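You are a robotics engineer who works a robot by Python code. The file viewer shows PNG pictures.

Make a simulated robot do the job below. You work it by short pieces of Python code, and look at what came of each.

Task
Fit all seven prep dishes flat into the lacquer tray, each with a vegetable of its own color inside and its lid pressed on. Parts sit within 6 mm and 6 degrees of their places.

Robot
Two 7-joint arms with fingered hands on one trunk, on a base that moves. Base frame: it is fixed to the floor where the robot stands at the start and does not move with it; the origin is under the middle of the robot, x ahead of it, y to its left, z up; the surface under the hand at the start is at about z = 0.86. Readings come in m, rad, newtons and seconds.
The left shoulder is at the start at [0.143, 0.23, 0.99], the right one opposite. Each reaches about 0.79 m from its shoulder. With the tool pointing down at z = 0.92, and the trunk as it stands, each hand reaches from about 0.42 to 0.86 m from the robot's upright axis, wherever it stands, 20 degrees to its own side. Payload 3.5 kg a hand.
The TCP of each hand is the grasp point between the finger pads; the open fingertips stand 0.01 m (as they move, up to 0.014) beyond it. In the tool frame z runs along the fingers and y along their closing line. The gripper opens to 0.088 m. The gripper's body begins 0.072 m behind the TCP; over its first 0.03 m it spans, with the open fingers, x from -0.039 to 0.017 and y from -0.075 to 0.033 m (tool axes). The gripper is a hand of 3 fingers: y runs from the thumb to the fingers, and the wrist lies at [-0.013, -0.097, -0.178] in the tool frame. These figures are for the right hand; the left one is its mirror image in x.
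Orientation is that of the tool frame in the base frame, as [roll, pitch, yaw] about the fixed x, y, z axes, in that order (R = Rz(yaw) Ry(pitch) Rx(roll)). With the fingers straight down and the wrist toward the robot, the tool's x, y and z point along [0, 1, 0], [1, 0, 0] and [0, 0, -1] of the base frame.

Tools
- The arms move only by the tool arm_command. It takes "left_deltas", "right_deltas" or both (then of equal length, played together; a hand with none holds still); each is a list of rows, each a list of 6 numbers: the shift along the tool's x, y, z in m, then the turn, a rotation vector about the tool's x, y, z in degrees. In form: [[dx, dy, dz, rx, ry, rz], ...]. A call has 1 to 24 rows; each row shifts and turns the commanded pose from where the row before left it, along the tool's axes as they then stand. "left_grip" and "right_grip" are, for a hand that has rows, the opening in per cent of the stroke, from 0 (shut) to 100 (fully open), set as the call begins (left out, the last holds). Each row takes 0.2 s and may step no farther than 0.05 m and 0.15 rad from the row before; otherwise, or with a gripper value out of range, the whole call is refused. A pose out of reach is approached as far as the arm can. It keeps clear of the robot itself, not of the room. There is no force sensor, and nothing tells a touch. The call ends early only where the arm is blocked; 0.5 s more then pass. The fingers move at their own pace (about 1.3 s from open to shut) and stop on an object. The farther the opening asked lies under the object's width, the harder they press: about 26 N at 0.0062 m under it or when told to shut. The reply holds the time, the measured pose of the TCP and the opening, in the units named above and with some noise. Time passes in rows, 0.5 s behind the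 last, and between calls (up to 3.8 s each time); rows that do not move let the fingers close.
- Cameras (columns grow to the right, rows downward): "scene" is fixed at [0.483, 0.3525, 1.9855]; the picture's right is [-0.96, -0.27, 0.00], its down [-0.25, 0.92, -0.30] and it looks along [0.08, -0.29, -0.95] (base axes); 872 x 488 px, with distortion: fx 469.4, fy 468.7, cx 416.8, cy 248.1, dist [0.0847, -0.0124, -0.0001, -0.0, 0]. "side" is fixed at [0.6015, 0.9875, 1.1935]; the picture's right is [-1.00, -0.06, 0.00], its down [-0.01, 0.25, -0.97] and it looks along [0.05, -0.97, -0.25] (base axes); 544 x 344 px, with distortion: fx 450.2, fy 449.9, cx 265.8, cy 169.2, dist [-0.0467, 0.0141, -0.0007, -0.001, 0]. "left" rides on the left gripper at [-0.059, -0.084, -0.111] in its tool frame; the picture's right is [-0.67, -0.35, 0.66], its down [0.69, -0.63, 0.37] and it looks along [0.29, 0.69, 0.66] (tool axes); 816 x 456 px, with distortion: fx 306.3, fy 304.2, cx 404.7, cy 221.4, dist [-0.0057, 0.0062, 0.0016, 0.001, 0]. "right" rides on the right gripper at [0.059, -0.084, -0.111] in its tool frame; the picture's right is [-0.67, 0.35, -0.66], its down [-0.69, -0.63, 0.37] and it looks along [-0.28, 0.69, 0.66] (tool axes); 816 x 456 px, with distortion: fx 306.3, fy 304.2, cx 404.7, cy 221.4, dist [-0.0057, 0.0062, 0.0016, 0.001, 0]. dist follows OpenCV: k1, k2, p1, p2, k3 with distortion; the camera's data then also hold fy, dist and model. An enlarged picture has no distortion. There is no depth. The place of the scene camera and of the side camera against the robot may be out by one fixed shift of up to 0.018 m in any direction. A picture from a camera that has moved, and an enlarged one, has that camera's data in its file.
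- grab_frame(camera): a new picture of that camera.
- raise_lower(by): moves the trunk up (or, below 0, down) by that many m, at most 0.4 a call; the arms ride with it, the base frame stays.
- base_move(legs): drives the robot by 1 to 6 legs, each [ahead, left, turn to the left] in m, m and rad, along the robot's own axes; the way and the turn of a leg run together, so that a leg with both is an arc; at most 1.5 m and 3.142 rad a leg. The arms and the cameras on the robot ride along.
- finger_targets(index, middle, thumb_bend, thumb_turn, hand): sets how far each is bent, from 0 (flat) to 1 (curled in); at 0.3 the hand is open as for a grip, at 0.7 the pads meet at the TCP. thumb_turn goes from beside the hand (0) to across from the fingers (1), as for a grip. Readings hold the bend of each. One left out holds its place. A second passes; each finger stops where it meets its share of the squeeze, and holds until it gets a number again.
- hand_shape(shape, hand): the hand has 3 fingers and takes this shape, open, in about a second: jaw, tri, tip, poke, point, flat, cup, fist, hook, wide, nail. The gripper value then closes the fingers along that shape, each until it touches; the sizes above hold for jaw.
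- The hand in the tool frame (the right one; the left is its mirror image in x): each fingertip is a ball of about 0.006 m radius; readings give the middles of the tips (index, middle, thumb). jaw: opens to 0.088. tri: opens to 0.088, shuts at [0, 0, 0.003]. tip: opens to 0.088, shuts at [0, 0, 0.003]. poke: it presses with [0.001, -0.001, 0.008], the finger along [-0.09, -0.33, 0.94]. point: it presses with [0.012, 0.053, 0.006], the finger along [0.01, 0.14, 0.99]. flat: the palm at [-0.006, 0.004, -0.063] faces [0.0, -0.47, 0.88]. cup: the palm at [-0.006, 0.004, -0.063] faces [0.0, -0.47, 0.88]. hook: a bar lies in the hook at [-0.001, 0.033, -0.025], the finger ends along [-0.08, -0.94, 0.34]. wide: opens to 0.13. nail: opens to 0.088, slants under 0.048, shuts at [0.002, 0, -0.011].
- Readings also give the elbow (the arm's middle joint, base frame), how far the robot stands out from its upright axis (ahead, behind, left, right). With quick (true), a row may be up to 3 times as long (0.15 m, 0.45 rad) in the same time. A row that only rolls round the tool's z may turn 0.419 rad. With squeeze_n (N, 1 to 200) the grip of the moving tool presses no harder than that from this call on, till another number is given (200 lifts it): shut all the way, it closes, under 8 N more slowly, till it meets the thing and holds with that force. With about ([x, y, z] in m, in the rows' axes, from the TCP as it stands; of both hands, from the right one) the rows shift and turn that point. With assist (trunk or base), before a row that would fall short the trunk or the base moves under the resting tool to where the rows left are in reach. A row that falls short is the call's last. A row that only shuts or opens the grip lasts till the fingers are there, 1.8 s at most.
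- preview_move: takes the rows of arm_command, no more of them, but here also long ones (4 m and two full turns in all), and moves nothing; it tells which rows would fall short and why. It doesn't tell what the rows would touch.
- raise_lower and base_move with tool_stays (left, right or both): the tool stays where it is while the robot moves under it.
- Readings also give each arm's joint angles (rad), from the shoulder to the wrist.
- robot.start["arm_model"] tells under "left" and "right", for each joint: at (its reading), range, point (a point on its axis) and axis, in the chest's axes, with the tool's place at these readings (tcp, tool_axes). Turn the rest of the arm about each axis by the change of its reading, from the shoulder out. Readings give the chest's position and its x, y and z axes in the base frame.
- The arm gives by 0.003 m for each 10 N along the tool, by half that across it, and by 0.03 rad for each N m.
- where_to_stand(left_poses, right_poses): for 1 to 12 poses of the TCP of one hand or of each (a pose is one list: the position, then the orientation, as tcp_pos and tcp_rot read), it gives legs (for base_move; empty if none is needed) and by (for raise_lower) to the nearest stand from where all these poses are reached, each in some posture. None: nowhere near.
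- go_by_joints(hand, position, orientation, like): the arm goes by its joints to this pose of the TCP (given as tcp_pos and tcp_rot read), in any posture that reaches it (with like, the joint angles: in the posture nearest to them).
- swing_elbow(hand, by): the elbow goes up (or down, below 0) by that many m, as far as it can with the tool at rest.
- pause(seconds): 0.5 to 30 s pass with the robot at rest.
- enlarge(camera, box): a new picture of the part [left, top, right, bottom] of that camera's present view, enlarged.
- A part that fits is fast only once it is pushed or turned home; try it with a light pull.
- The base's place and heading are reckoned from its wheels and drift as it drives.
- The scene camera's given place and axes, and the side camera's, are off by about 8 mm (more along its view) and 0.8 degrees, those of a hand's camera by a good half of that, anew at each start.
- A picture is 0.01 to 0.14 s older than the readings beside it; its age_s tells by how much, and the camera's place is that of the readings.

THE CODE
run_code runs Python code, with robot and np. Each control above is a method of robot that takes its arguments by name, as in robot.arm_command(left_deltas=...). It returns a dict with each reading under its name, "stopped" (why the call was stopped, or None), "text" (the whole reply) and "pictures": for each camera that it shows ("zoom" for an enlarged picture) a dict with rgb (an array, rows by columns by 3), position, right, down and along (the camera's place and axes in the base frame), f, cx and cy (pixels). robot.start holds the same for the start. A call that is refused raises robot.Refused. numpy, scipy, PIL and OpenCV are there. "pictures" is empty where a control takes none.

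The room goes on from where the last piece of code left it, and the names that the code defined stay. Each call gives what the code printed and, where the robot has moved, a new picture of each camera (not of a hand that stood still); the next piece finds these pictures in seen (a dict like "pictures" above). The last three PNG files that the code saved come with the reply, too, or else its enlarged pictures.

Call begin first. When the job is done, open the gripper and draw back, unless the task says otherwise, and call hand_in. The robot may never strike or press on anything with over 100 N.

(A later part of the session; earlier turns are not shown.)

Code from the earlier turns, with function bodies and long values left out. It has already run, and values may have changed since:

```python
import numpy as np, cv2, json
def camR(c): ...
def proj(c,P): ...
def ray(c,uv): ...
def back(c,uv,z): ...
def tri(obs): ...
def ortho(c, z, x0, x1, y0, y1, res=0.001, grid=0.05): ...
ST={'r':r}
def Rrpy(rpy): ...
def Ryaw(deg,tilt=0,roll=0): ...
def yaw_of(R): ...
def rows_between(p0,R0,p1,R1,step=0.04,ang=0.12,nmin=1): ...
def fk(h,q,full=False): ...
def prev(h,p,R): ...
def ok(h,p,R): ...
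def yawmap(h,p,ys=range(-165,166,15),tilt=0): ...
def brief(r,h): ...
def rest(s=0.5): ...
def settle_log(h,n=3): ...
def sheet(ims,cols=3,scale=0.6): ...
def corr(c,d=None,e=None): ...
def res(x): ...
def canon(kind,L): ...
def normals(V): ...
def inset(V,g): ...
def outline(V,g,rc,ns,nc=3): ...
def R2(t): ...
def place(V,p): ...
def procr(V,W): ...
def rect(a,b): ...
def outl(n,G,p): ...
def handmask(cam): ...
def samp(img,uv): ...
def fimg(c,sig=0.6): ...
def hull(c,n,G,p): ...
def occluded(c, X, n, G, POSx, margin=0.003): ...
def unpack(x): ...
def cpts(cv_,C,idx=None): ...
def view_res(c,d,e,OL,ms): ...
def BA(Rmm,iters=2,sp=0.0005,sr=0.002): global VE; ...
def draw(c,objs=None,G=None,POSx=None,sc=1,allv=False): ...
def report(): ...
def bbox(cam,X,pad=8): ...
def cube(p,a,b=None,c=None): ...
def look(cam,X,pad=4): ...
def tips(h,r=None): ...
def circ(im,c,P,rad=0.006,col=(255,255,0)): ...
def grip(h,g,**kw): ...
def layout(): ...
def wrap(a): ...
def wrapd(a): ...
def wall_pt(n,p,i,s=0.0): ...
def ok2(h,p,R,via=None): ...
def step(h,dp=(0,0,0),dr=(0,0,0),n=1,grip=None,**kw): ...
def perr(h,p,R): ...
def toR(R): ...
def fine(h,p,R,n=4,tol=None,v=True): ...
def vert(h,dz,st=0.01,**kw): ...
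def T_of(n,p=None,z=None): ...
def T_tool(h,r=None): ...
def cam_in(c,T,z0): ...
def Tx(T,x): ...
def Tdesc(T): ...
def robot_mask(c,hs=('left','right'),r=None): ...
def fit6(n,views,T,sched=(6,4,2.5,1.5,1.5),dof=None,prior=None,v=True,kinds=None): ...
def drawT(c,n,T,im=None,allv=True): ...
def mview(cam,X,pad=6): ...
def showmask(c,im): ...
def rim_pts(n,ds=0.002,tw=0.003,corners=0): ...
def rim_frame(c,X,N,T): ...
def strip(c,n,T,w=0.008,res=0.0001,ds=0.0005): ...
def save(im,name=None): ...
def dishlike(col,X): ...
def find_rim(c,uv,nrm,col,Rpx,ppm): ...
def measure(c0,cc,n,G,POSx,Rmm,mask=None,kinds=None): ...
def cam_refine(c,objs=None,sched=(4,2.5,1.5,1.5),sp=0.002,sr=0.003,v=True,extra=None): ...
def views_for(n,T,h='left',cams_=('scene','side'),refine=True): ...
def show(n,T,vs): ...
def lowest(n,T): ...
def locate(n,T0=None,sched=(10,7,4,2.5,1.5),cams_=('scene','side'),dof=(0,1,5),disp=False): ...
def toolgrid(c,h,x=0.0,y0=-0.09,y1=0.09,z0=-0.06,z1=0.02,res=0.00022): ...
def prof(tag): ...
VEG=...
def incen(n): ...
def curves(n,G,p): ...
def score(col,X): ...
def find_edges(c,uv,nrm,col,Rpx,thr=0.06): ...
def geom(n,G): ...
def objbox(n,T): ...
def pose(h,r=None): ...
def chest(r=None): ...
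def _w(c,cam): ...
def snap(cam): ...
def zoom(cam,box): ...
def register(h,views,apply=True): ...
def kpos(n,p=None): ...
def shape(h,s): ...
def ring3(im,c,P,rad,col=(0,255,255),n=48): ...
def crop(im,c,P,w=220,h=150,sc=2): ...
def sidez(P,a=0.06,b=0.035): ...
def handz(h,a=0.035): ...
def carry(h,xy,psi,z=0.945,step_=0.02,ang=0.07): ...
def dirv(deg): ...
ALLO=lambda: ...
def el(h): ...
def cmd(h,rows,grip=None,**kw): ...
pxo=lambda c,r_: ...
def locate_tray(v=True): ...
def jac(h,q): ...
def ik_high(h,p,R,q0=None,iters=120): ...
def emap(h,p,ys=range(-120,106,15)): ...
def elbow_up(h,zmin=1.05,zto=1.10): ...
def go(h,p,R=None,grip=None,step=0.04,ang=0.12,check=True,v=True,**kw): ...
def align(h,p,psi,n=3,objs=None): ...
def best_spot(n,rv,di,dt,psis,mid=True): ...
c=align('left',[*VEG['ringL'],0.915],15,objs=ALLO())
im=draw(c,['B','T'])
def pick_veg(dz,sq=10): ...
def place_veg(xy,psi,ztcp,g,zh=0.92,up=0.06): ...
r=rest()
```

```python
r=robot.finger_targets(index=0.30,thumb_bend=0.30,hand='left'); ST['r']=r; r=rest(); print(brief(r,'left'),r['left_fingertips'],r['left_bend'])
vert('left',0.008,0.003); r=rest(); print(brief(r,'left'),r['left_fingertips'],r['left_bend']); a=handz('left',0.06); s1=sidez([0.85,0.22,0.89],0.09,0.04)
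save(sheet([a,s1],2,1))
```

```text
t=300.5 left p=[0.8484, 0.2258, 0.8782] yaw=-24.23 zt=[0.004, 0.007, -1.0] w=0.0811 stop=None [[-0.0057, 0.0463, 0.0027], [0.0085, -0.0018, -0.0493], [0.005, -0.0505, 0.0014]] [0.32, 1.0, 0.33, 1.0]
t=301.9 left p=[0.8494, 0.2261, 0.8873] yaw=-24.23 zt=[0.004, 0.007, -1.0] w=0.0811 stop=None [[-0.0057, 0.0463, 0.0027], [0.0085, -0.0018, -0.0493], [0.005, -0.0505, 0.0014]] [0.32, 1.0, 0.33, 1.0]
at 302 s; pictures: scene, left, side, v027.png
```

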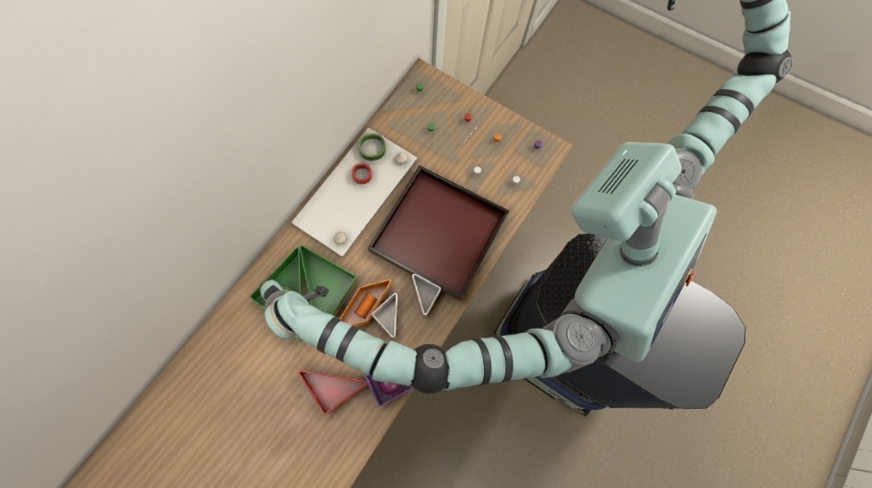

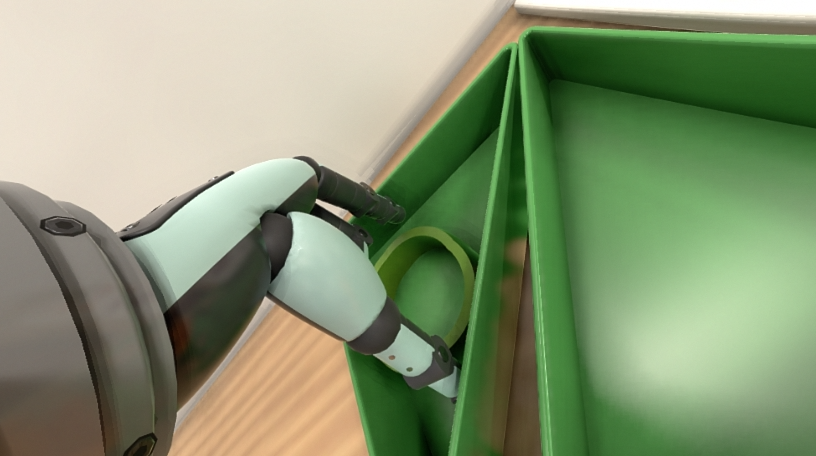

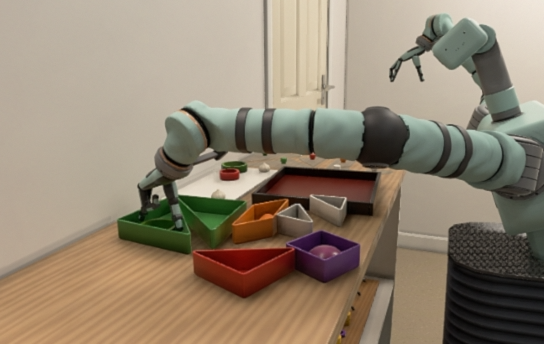

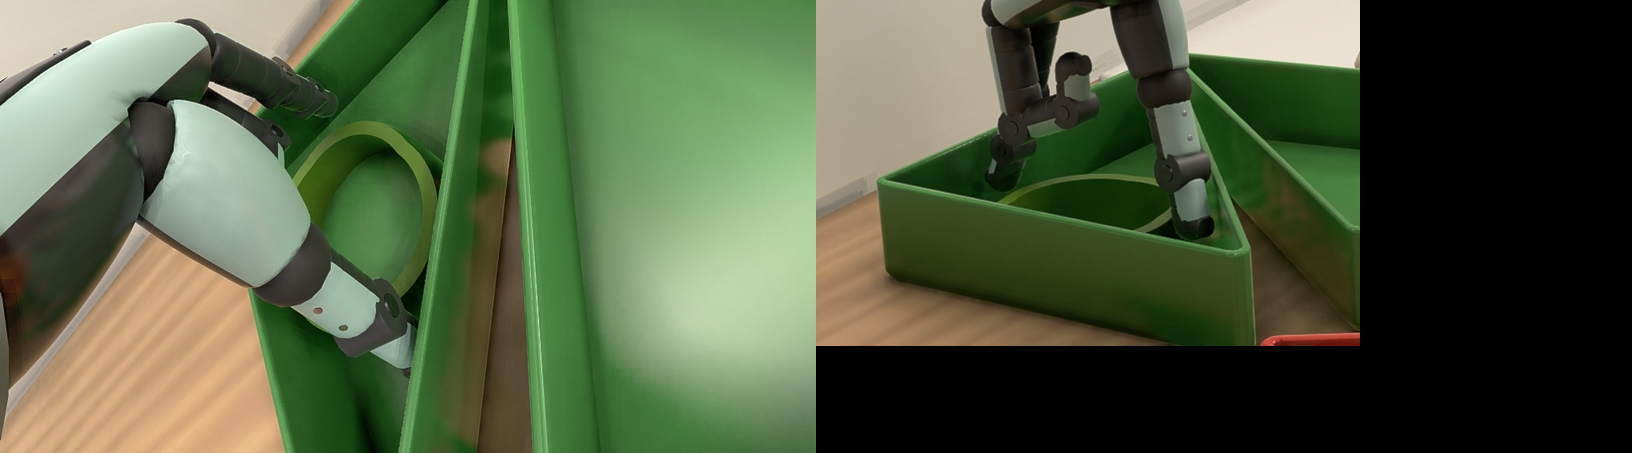

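```python
vert('left',0.07,0.008); shape('left','tip')
go('left',[0.76,0.02,0.97],-28,grip=95,v=False)
for n in('G1','G2'): locate(n,sched=(6,4,2.5,1.5))
go('left',[*VEG['ringR'],0.94],-28,v=False)
c=align('left',[*VEG['ringR'],0.915],-28,objs=ALLO())
im=draw(c); ring3(im,c,[*VEG['ringR'],0.889],0.0357); ring3(im,c,[*VEG['garR'],0.879],0.016); save(im); print(ST['r']['left_fingertips'])
```

```text
fit G1 xyz=[0.8468, 0.2179, 0.8972] th=-68.59 tiltvec=[0.0, 0.0] n [104, 96] med 0.41 sd [0.09 0.13 0.  ] [0.   0.   0.06]
fit G2 xyz=[0.7632, 0.1738, 0.8972] th=120.34 tiltvec=[0.0, 0.0] n [103, 83] med 0.50 sd [0.09 0.12 0.  ] [0.   0.   0.06]
Traceback (most recent call last):
  File "code48", line 5, in <module>
    go('left',[*VEG['ringR'],0.94],-28,v=False)
    ~~^^^^^^^^^^^^^^^^^^^^^^^^^^^^^^^^^^^^^^^^^
  File "code42", line 11, in go
    if not t.startswith('every row is in reach'): raise RuntimeError('unreachable: '+t)
                                                  ^^^^^^^^^^^^^^^^^^^^^^^^^^^^^^^^^^^^^
RuntimeError: unreachable: left hand would fall short: row 4 (row 4: the arm is stretched; short by 0.003 m and 0.0 rad; the last pose is in reach with the trunk moved by -0.05 m; with assist the robot looks for a place from which the rows are in reach)
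left fingertips at the last pose, as now bent (base frame): [[0.809, -0.233, 0.936], [0.769, -0.203, 0.979], [0.725, -0.189, 0.937]]
at 307 s; pictures: scene, left, side, 1340_zoom.png, 1341_zoom.png, 1342_zoom.png
```

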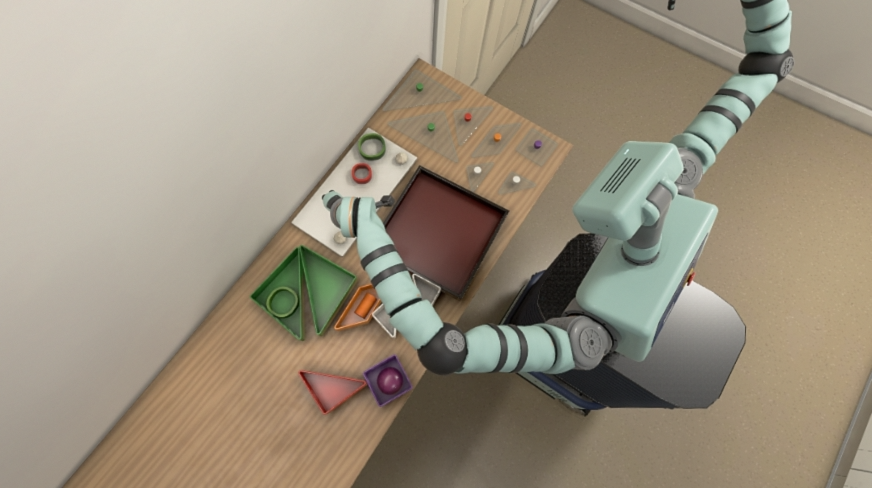

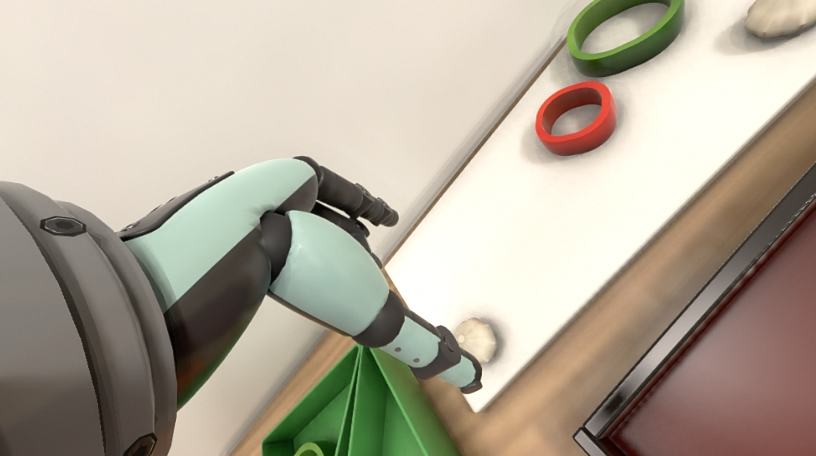

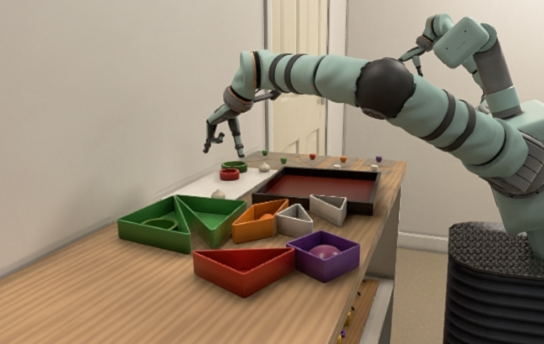

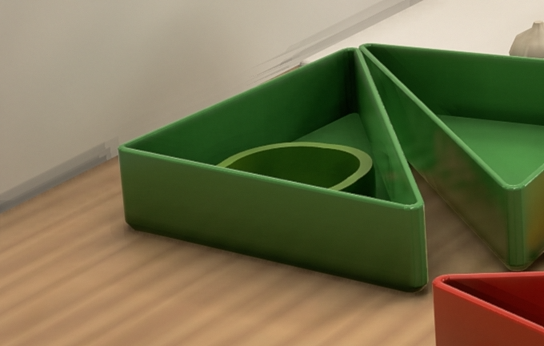

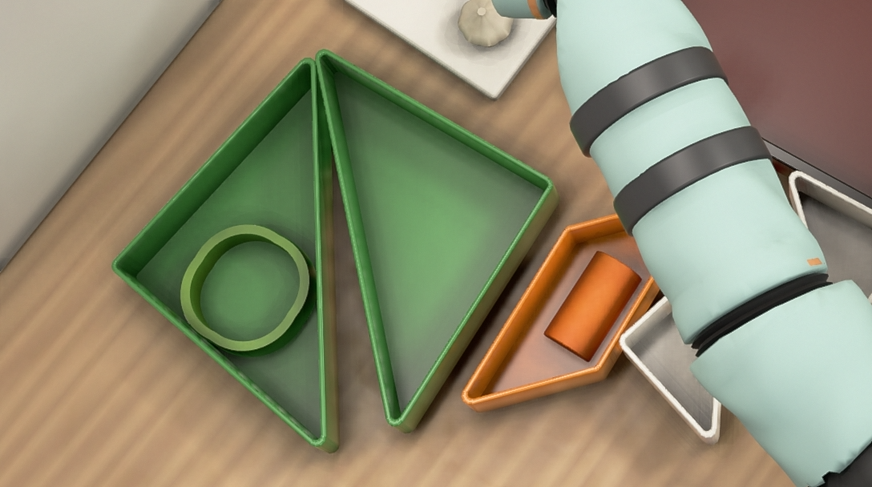

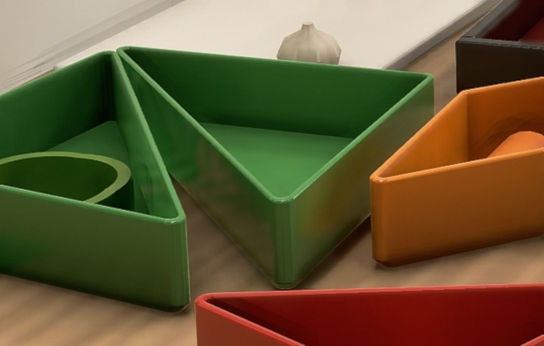

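```python
r=robot.base_move(legs=[[0.035,0,0]]); ST['r']=r; print(r['stopped'],r['robot x, y, heading'],brief(r,'left'))
go('left',[*VEG['ringR'],0.94],-30,v=False)
c=align('left',[*VEG['ringR'],0.915],-30,objs=ALLO())
im=draw(c); ring3(im,c,[*VEG['ringR'],0.889],0.0357); ring3(im,c,[*VEG['garR'],0.879],0.016); save(im); print(ST['r']['left_fingertips'])
```

```text
None [0.0384, -0.0055, -0.326] t=308.9 left p=[0.7935, 0.0095, 0.972] yaw=-27.95 zt=[-0.003, -0.002, -1.0] w=0.0813 stop=None
cam left n 47 med 0.07 true-minus-read at TCP (mm) [ 0.4  1.3 -0.1] rot [-0.03  0.01  0.06] sd [0.5 0.4 1.5 1.8 1.9 1.3]
aligned by [ 0.6 -1.3 -0.7]
   elbow=[0.5114, 0.0785, 1.1017] q=[2.328, 0.625, -1.85, 0.934, 2.105, -1.1, 0.92]
[[0.0004, 0.0468, 0.0023], [0.0078, -0.0036, -0.0394], [-0.0007, -0.0481, 0.0022]]
at 315 s; pictures: scene, right, left, side, v028.png
```

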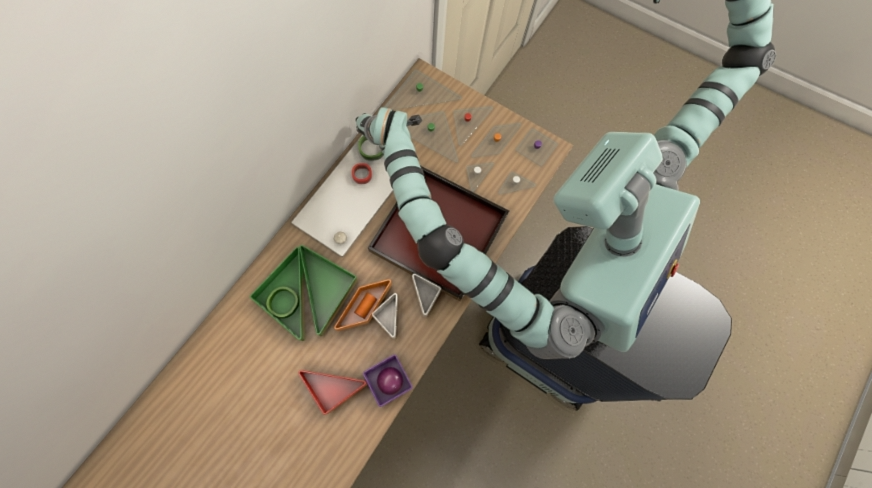

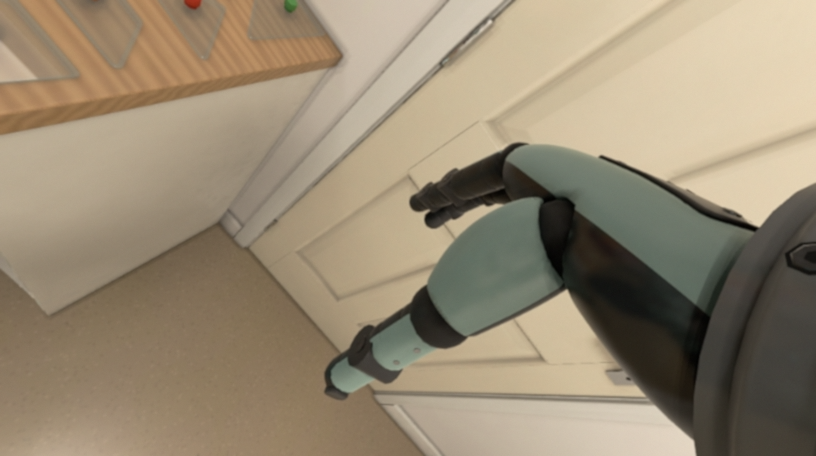

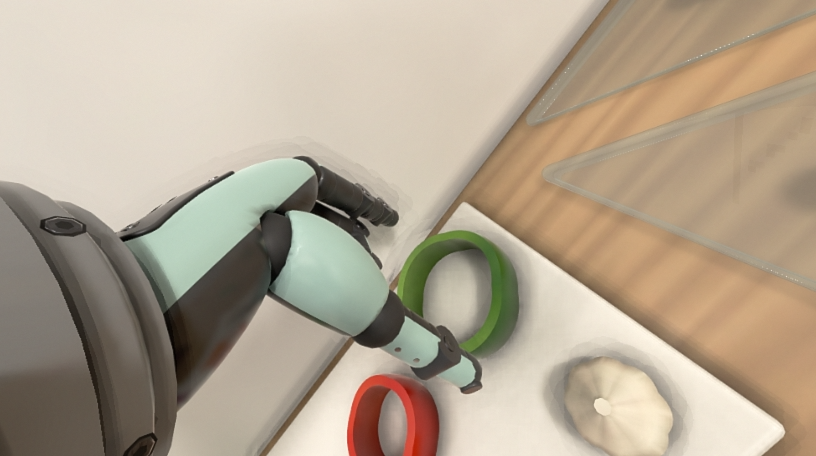

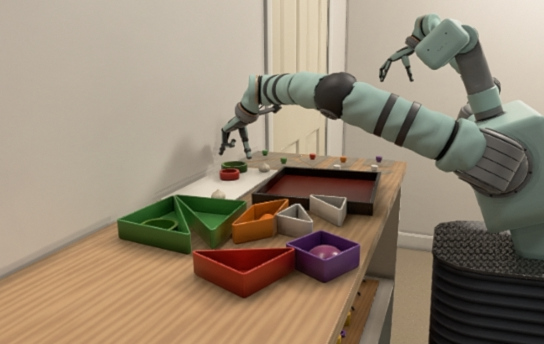

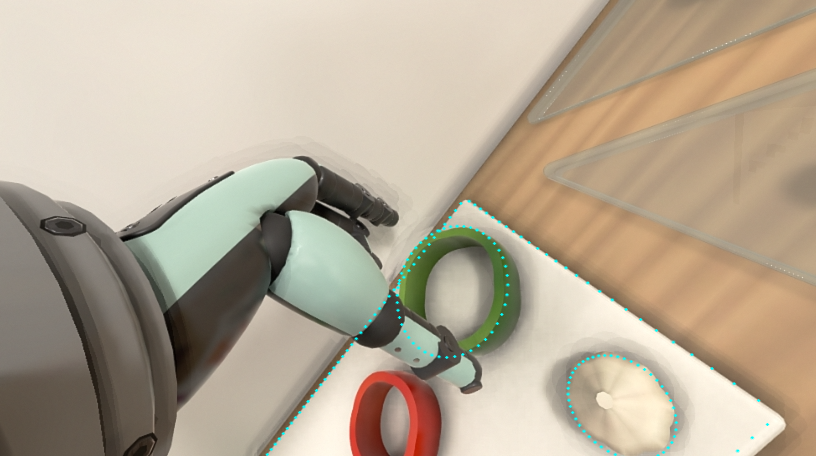

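```python
pick_veg(0.030)
```

```text
t=317.4 left p=[0.7673, -0.2131, 0.8855] yaw=-30.13 zt=[0.003, -0.0, -1.0] w=0.0813 stop=None elbow=[0.5186, 0.0823, 1.0889] q=[2.29, 0.63, -1.868, 0.979, 2.04, -1.033, 0.951]
t=319.3 left p=[0.7672, -0.2132, 0.8855] yaw=-30.13 zt=[0.003, -0.0, -1.0] w=0.0673 stop=None [[0.0002, 0.0364, 0.0035], [0.0066, -0.0028, -0.0468], [0.0002, -0.0397, 0.0029]]
t=321.3 left p=[0.7665, -0.2128, 0.8965] yaw=-30.13 zt=[0.003, -0.0, -1.0] w=0.067 stop=None [[0.0002, 0.0364, 0.0035], [0.0071, -0.002, -0.0494], [0.0002, -0.0397, 0.0029]]
at 321 s; pictures: scene, left, side, v029.png
```

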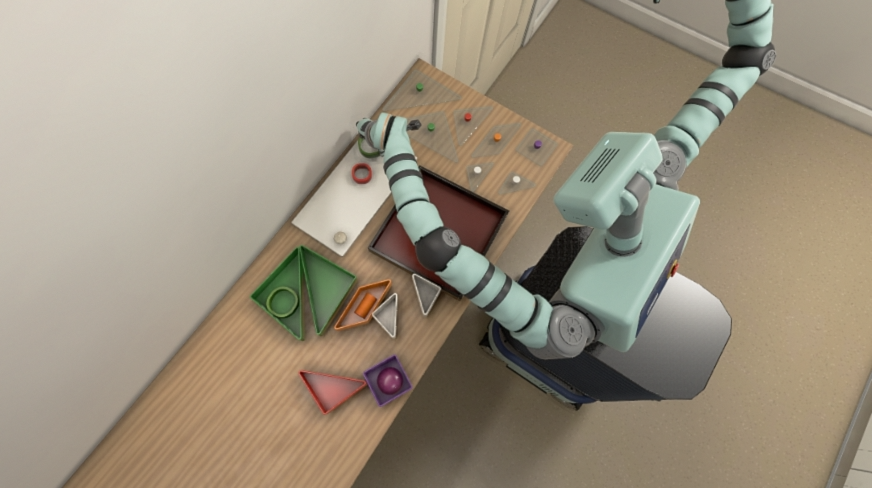

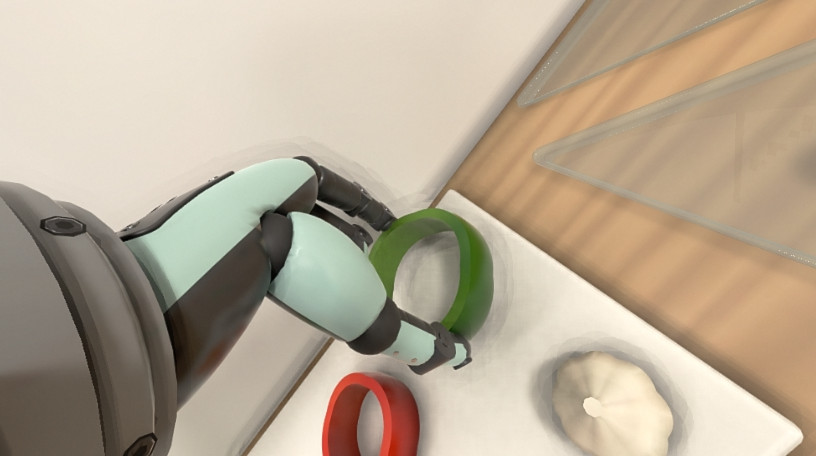

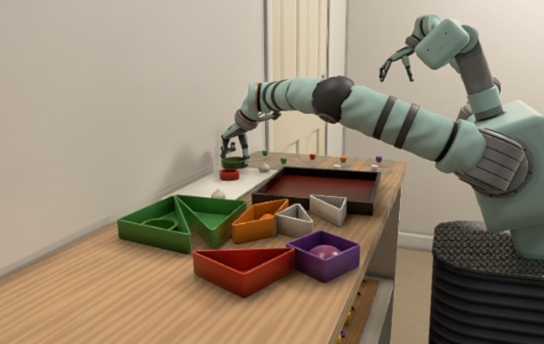

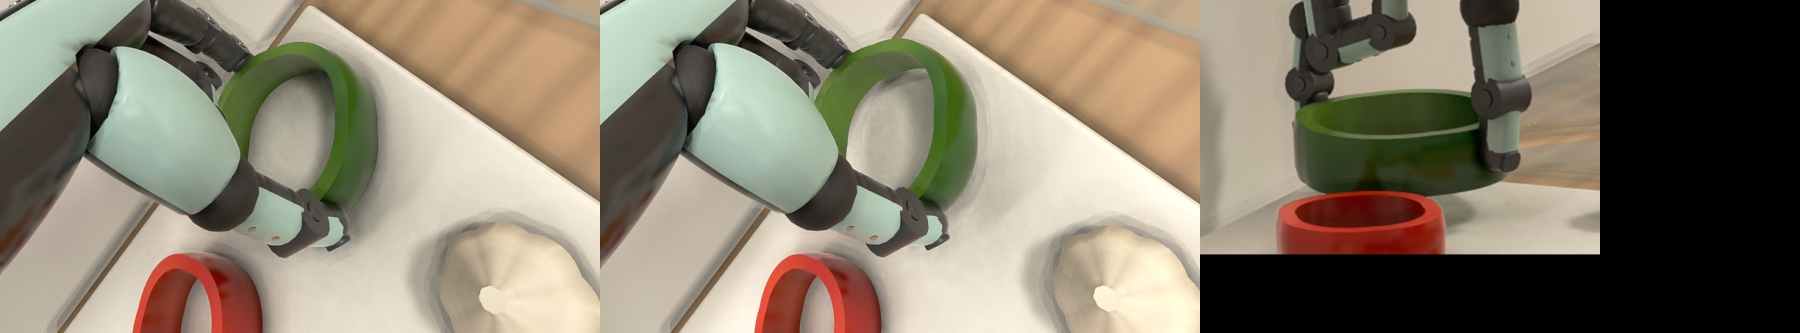

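```python
m,xy,psi=best_spot('G2',0.037,0.050,0.050,range(-56,45,2)); print(m,xy,psi,emap('left',[*xy,0.88],[psi]))
place_veg(xy+0.0016*dirv(psi),psi,0.8805,100,up=0.012)
```

```text
0.005453541782326411 [0.7609221  0.16498618] -52 -52:1.12
cam left n 136 med 0.44 true-minus-read at TCP (mm) [-0.4  0.2  0.5] rot [-0.03 -0.05 -0.  ] sd [0.3 0.3 0.2 1.5 1.5 0.9]
aligned by [ 0.3  0.7 -3. ]
   elbow=[0.4466, 0.3678, 1.0773] q=[2.084, 1.637, -1.62, 1.4, 2.468, -1.213, -0.126]
t=334.7 left p=[0.7633, 0.1647, 0.8788] yaw=-52.02 zt=[-0.001, 0.001, -1.0] w=0.0667 stop=None [[0.0002, 0.0364, 0.0035], [0.0071, -0.002, -0.0494], [0.0002, -0.0397, 0.0029]] elbow=[0.4487, 0.3679, 1.0695] q=[2.042, 1.642, -1.689, 1.449, 2.445, -1.072, -0.197]
[[0.0005, 0.0456, 0.0029], [0.0068, -0.0029, -0.0397], [-0.0008, -0.0492, 0.0013]]
at 342 s; pictures: scene, left, side, v030.png
```

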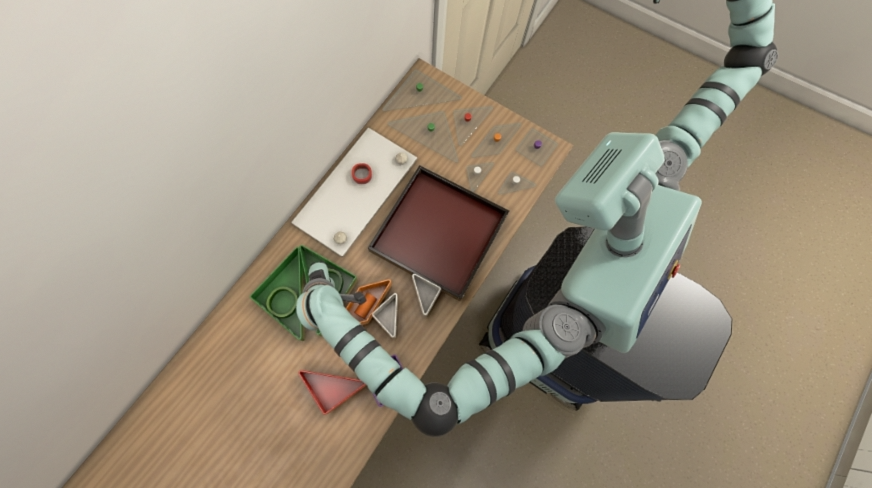

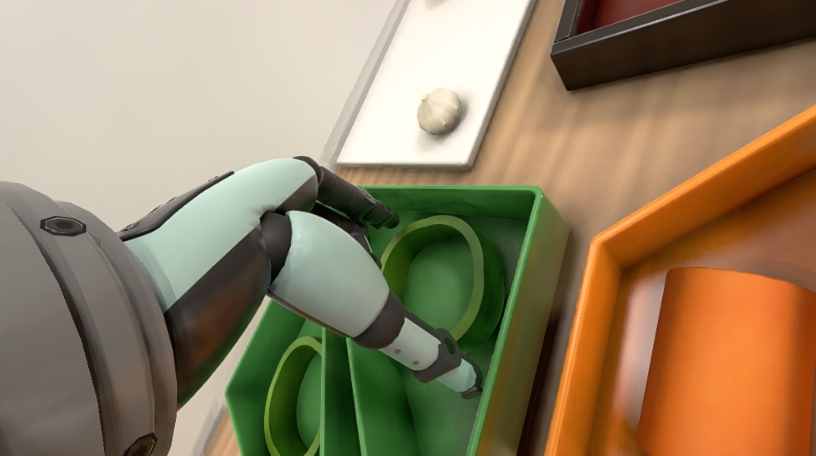

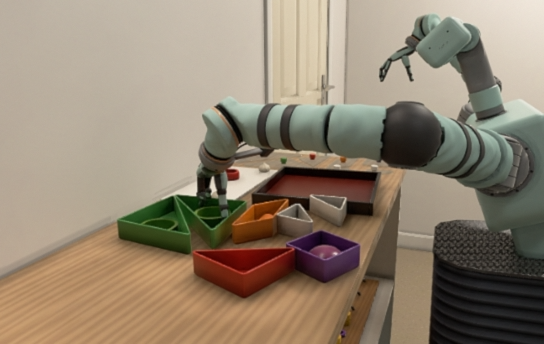

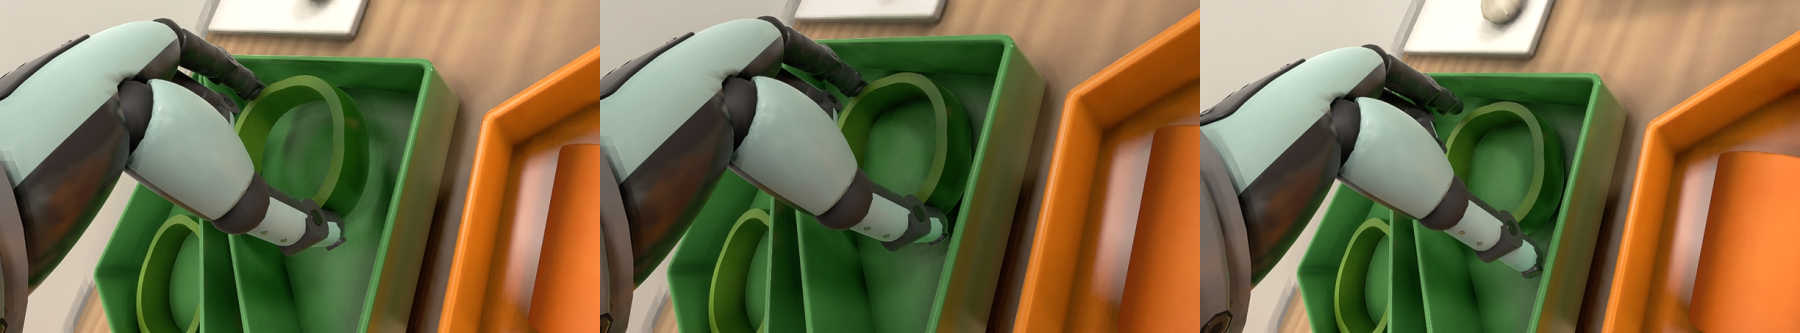

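```python
vert('left',0.055,0.008); go('left',[*VEG['ringRed'],0.95],-10,grip=74,v=False)
c=align('left',[*VEG['ringRed'],0.915],-10,objs=ALLO())
im=draw(c); ring3(im,c,[*VEG['ringRed'],0.889],0.0255); save(im); print(ST['r']['left_fingertips'])
pick_veg(0.030)
print(best_spot('R',0.0265,0.0355,0.034,range(-40,62,2)))
```

```text
cam left n 59 med 0.05 true-minus-read at TCP (mm) [-0.3  1.3  0.8] rot [0.02 0.   0.05] sd [0.5 0.5 0.4 1.7 1.8 1.5]
aligned by [ 0.4 -2.3 -2.5]
   elbow=[0.5077, 0.1349, 1.1294] q=[2.402, 0.812, -1.955, 1.223, 1.962, -1.204, 1.417]
[[0.0003, 0.0381, 0.0031], [0.0081, -0.0027, -0.039], [-0.0005, -0.0394, 0.0024]]
t=352.2 left p=[0.769, -0.1343, 0.8859] yaw=-10.13 zt=[0.001, 0.003, -1.0] w=0.0636 stop=None elbow=[0.5157, 0.1367, 1.1191] q=[2.363, 0.808, -1.969, 1.26, 1.894, -1.152, 1.461]
t=354.2 left p=[0.769, -0.1343, 0.886] yaw=-10.13 zt=[0.001, 0.003, -1.0] w=0.0434 stop=None [[0.0004, 0.0273, 0.0029], [0.0076, -0.0033, -0.0465], [0.0002, -0.0315, 0.0025]]
t=356.5 left p=[0.77, -0.1332, 0.8981] yaw=-9.73 zt=[0.0, 0.004, -1.0] w=0.0441 stop=None [[0.0004, 0.0273, 0.0029], [0.0071, -0.0019, -0.0481], [-0.0003, -0.031, 0.0031]]
(np.float64(0.0017870484740821263), array([0.66732889, 0.3929548 ]), 16)
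at 356 s; pictures: scene, left, side, v031.png, v032.png
```

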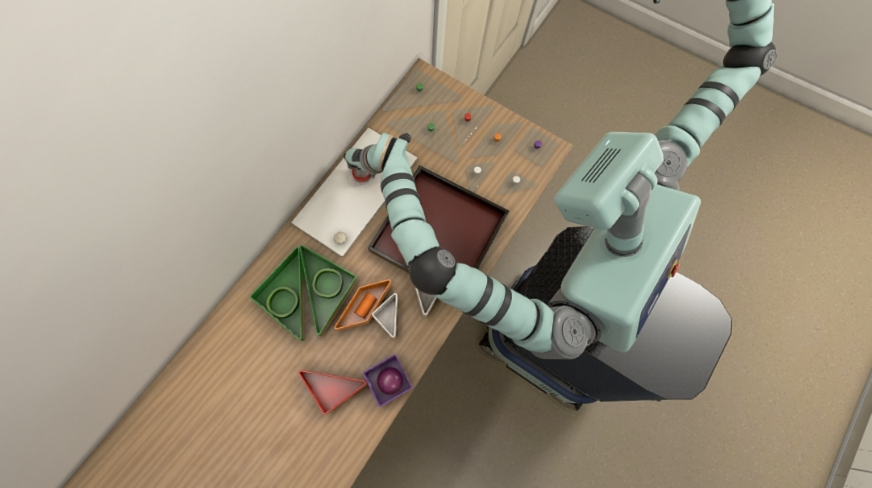

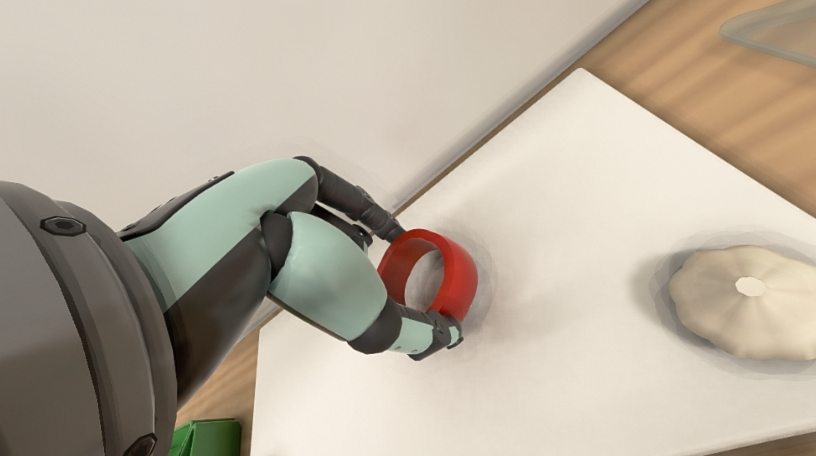

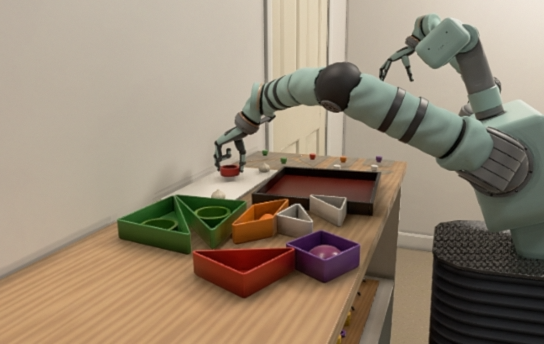

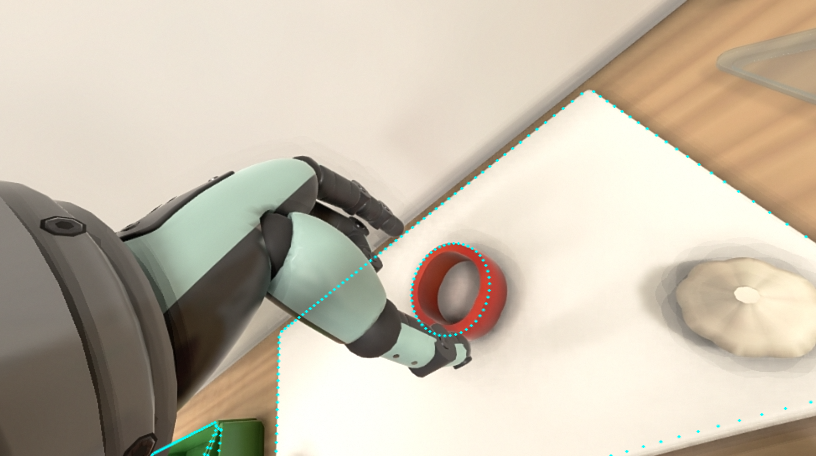

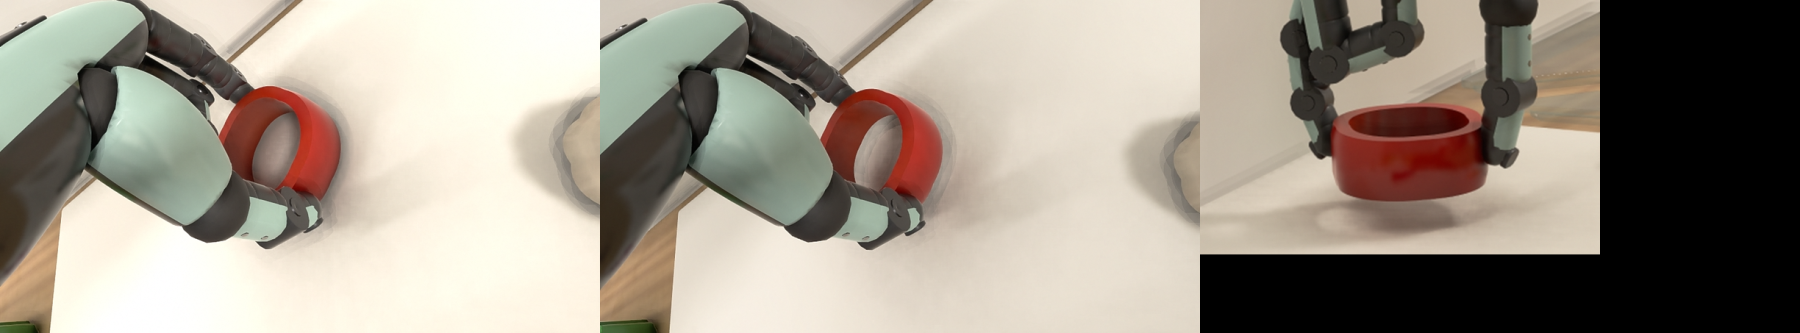

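```python
m,xy,psi=best_spot('R',0.0265,0.0355,0.034,range(-40,62,2))
place_veg(xy+0.0012*dirv(psi),psi,0.884,63,up=0.012)
```

```text
elbow 1.020 -> 1.096
cam left n 125 med 0.38 true-minus-read at TCP (mm) [-0.9  0.8  0.3] rot [-0.01  0.04 -0.01] sd [0.3 0.3 0.3 1.7 1.5 1.2]
aligned by [ 0.1 -0.3 -1.2]
   elbow=[0.2871, 0.4396, 1.0992] q=[1.557, 2.251, -1.23, 1.805, 1.908, -1.178, 1.021]
t=373.5 left p=[0.6703, 0.3929, 0.8856] yaw=15.88 zt=[0.003, -0.001, -1.0] w=0.0434 stop=None [[0.0004, 0.0273, 0.0029], [0.0071, -0.0019, -0.0481], [0.0008, -0.0307, 0.0025]] elbow=[0.2923, 0.4387, 1.0973] q=[1.515, 2.25, -1.306, 1.85, 1.81, -1.042, 1.042]
[[0.0001, 0.0345, 0.0034], [0.0077, -0.0025, -0.0443], [-0.0002, -0.035, 0.0037]]
at 377 s; pictures: scene, left, side, v033.png
```

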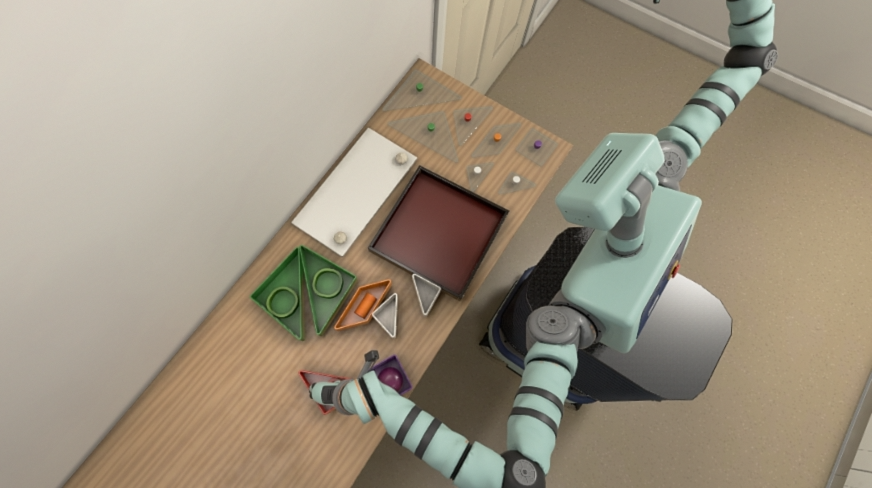

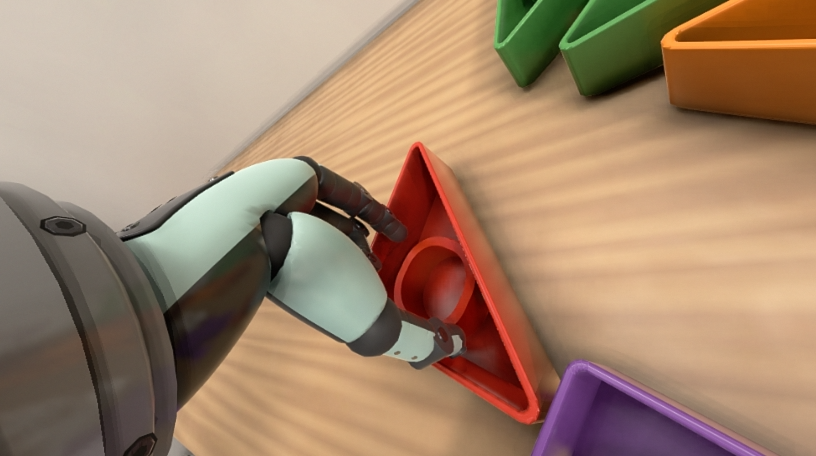

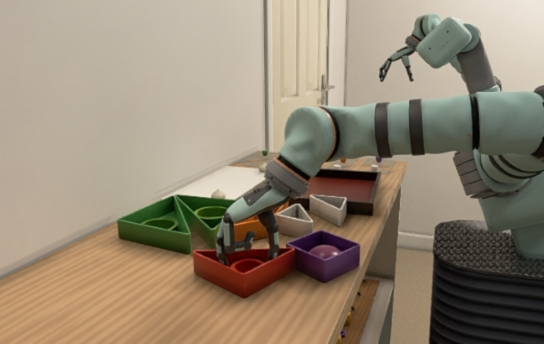

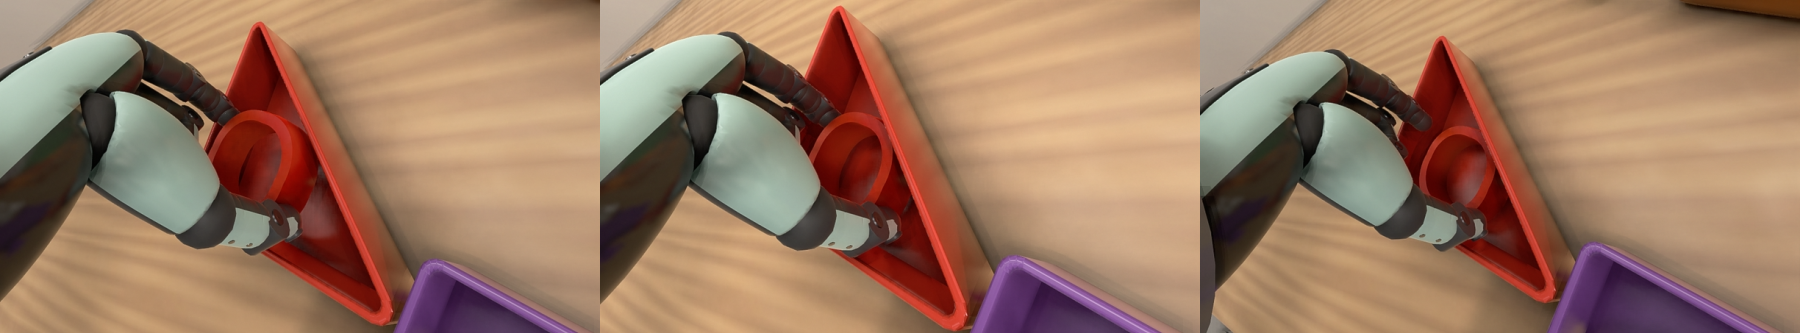

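```python
vert('left',0.055,0.008); go('left',[*VEG['garL'],0.95],-30,grip=55,v=False)
c=align('left',[*VEG['garL'],0.915],-30,objs=ALLO())
im=draw(c); ring3(im,c,[*VEG['garL'],0.8795],0.016);ring3(im,c,[*VEG['garL'],0.896],0.002); save(crop(im,c,[*VEG['garL'],0.88])); print(ST['r']['left_fingertips'])
for n in('W1','W2'): print(n,best_spot(n,0.0165,0.025,0.024,range(-70,46,2),False))
```

```text
elbow 1.033 -> 1.102
cam left n 122 med 0.31 true-minus-read at TCP (mm) [0.6 1.3 1.4] rot [-0.03 -0.09  0.1 ] sd [0.3 0.4 0.2 1.3 1.6 0.6]
aligned by [-1.6 -1.7 -2.3]
   elbow=[0.4836, 0.3151, 1.0918] q=[2.161, 1.422, -1.632, 1.566, 1.939, -1.136, 0.768]
[[-0.0006, 0.0306, 0.0047], [0.0079, -0.0031, -0.0394], [-0.0004, -0.0303, 0.0029]]
W1 (np.float64(0.00038793907944074946), array([0.59774746, 0.21135196]), -54)
W2 (np.float64(0.0005245956294862636), array([0.53285608, 0.11986083]), -36)
at 386 s; pictures: scene, left, side, v034.png
```

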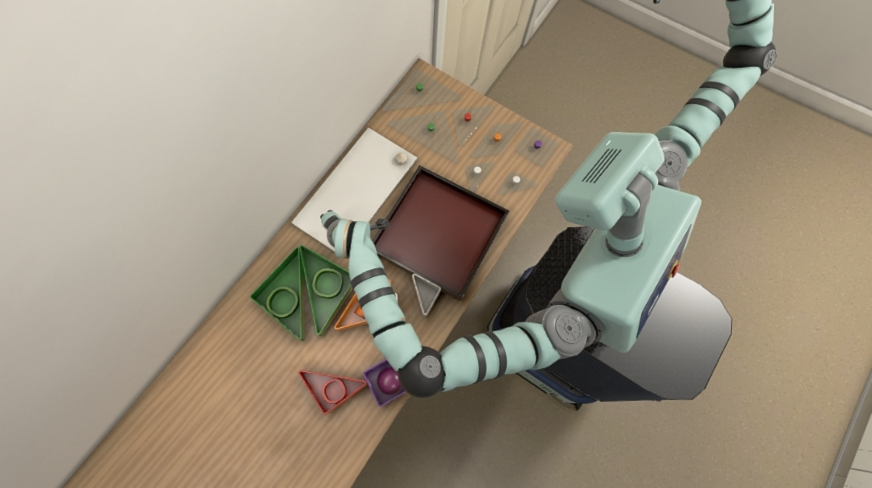

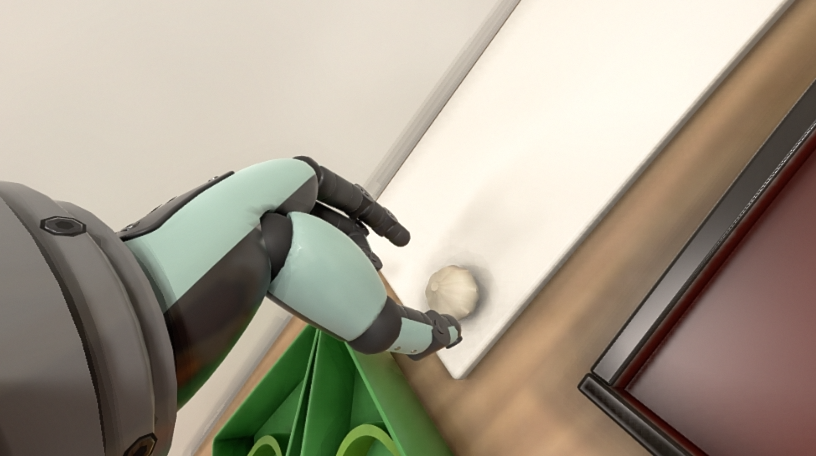

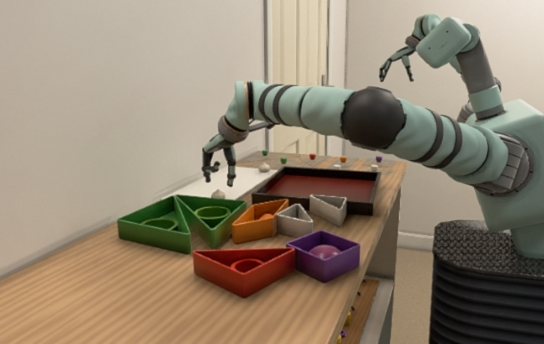

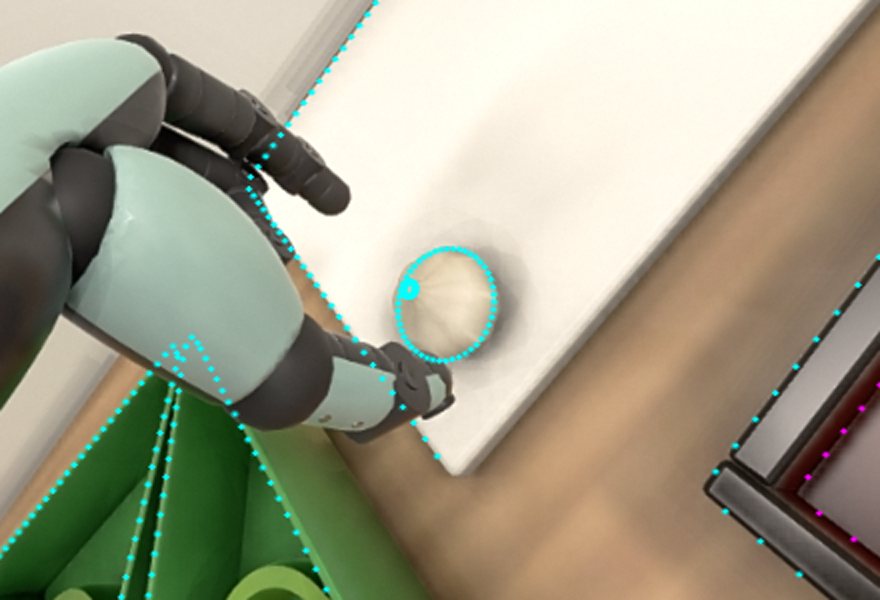

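```python
pick_veg(0.0295,8)
```

```text
t=388.0 left p=[0.7676, 0.0456, 0.8844] yaw=-30.07 zt=[0.005, 0.003, -1.0] w=0.0476 stop=None elbow=[0.4876, 0.3194, 1.0765] q=[2.101, 1.421, -1.639, 1.595, 1.868, -1.063, 0.784]
t=389.8 left p=[0.7675, 0.0454, 0.8847] yaw=-30.07 zt=[0.005, 0.003, -1.0] w=0.0275 stop=None [[-0.0001, 0.0181, 0.003], [0.007, -0.003, -0.0465], [-0.0005, -0.0206, 0.0021]]
t=391.8 left p=[0.7669, 0.0464, 0.8963] yaw=-30.07 zt=[0.005, 0.003, -1.0] w=0.0263 stop=None [[-0.0001, 0.0181, 0.003], [0.0073, -0.0019, -0.0493], [-0.0005, -0.0206, 0.0021]]
at 392 s; pictures: scene, left, side, v035.png
```

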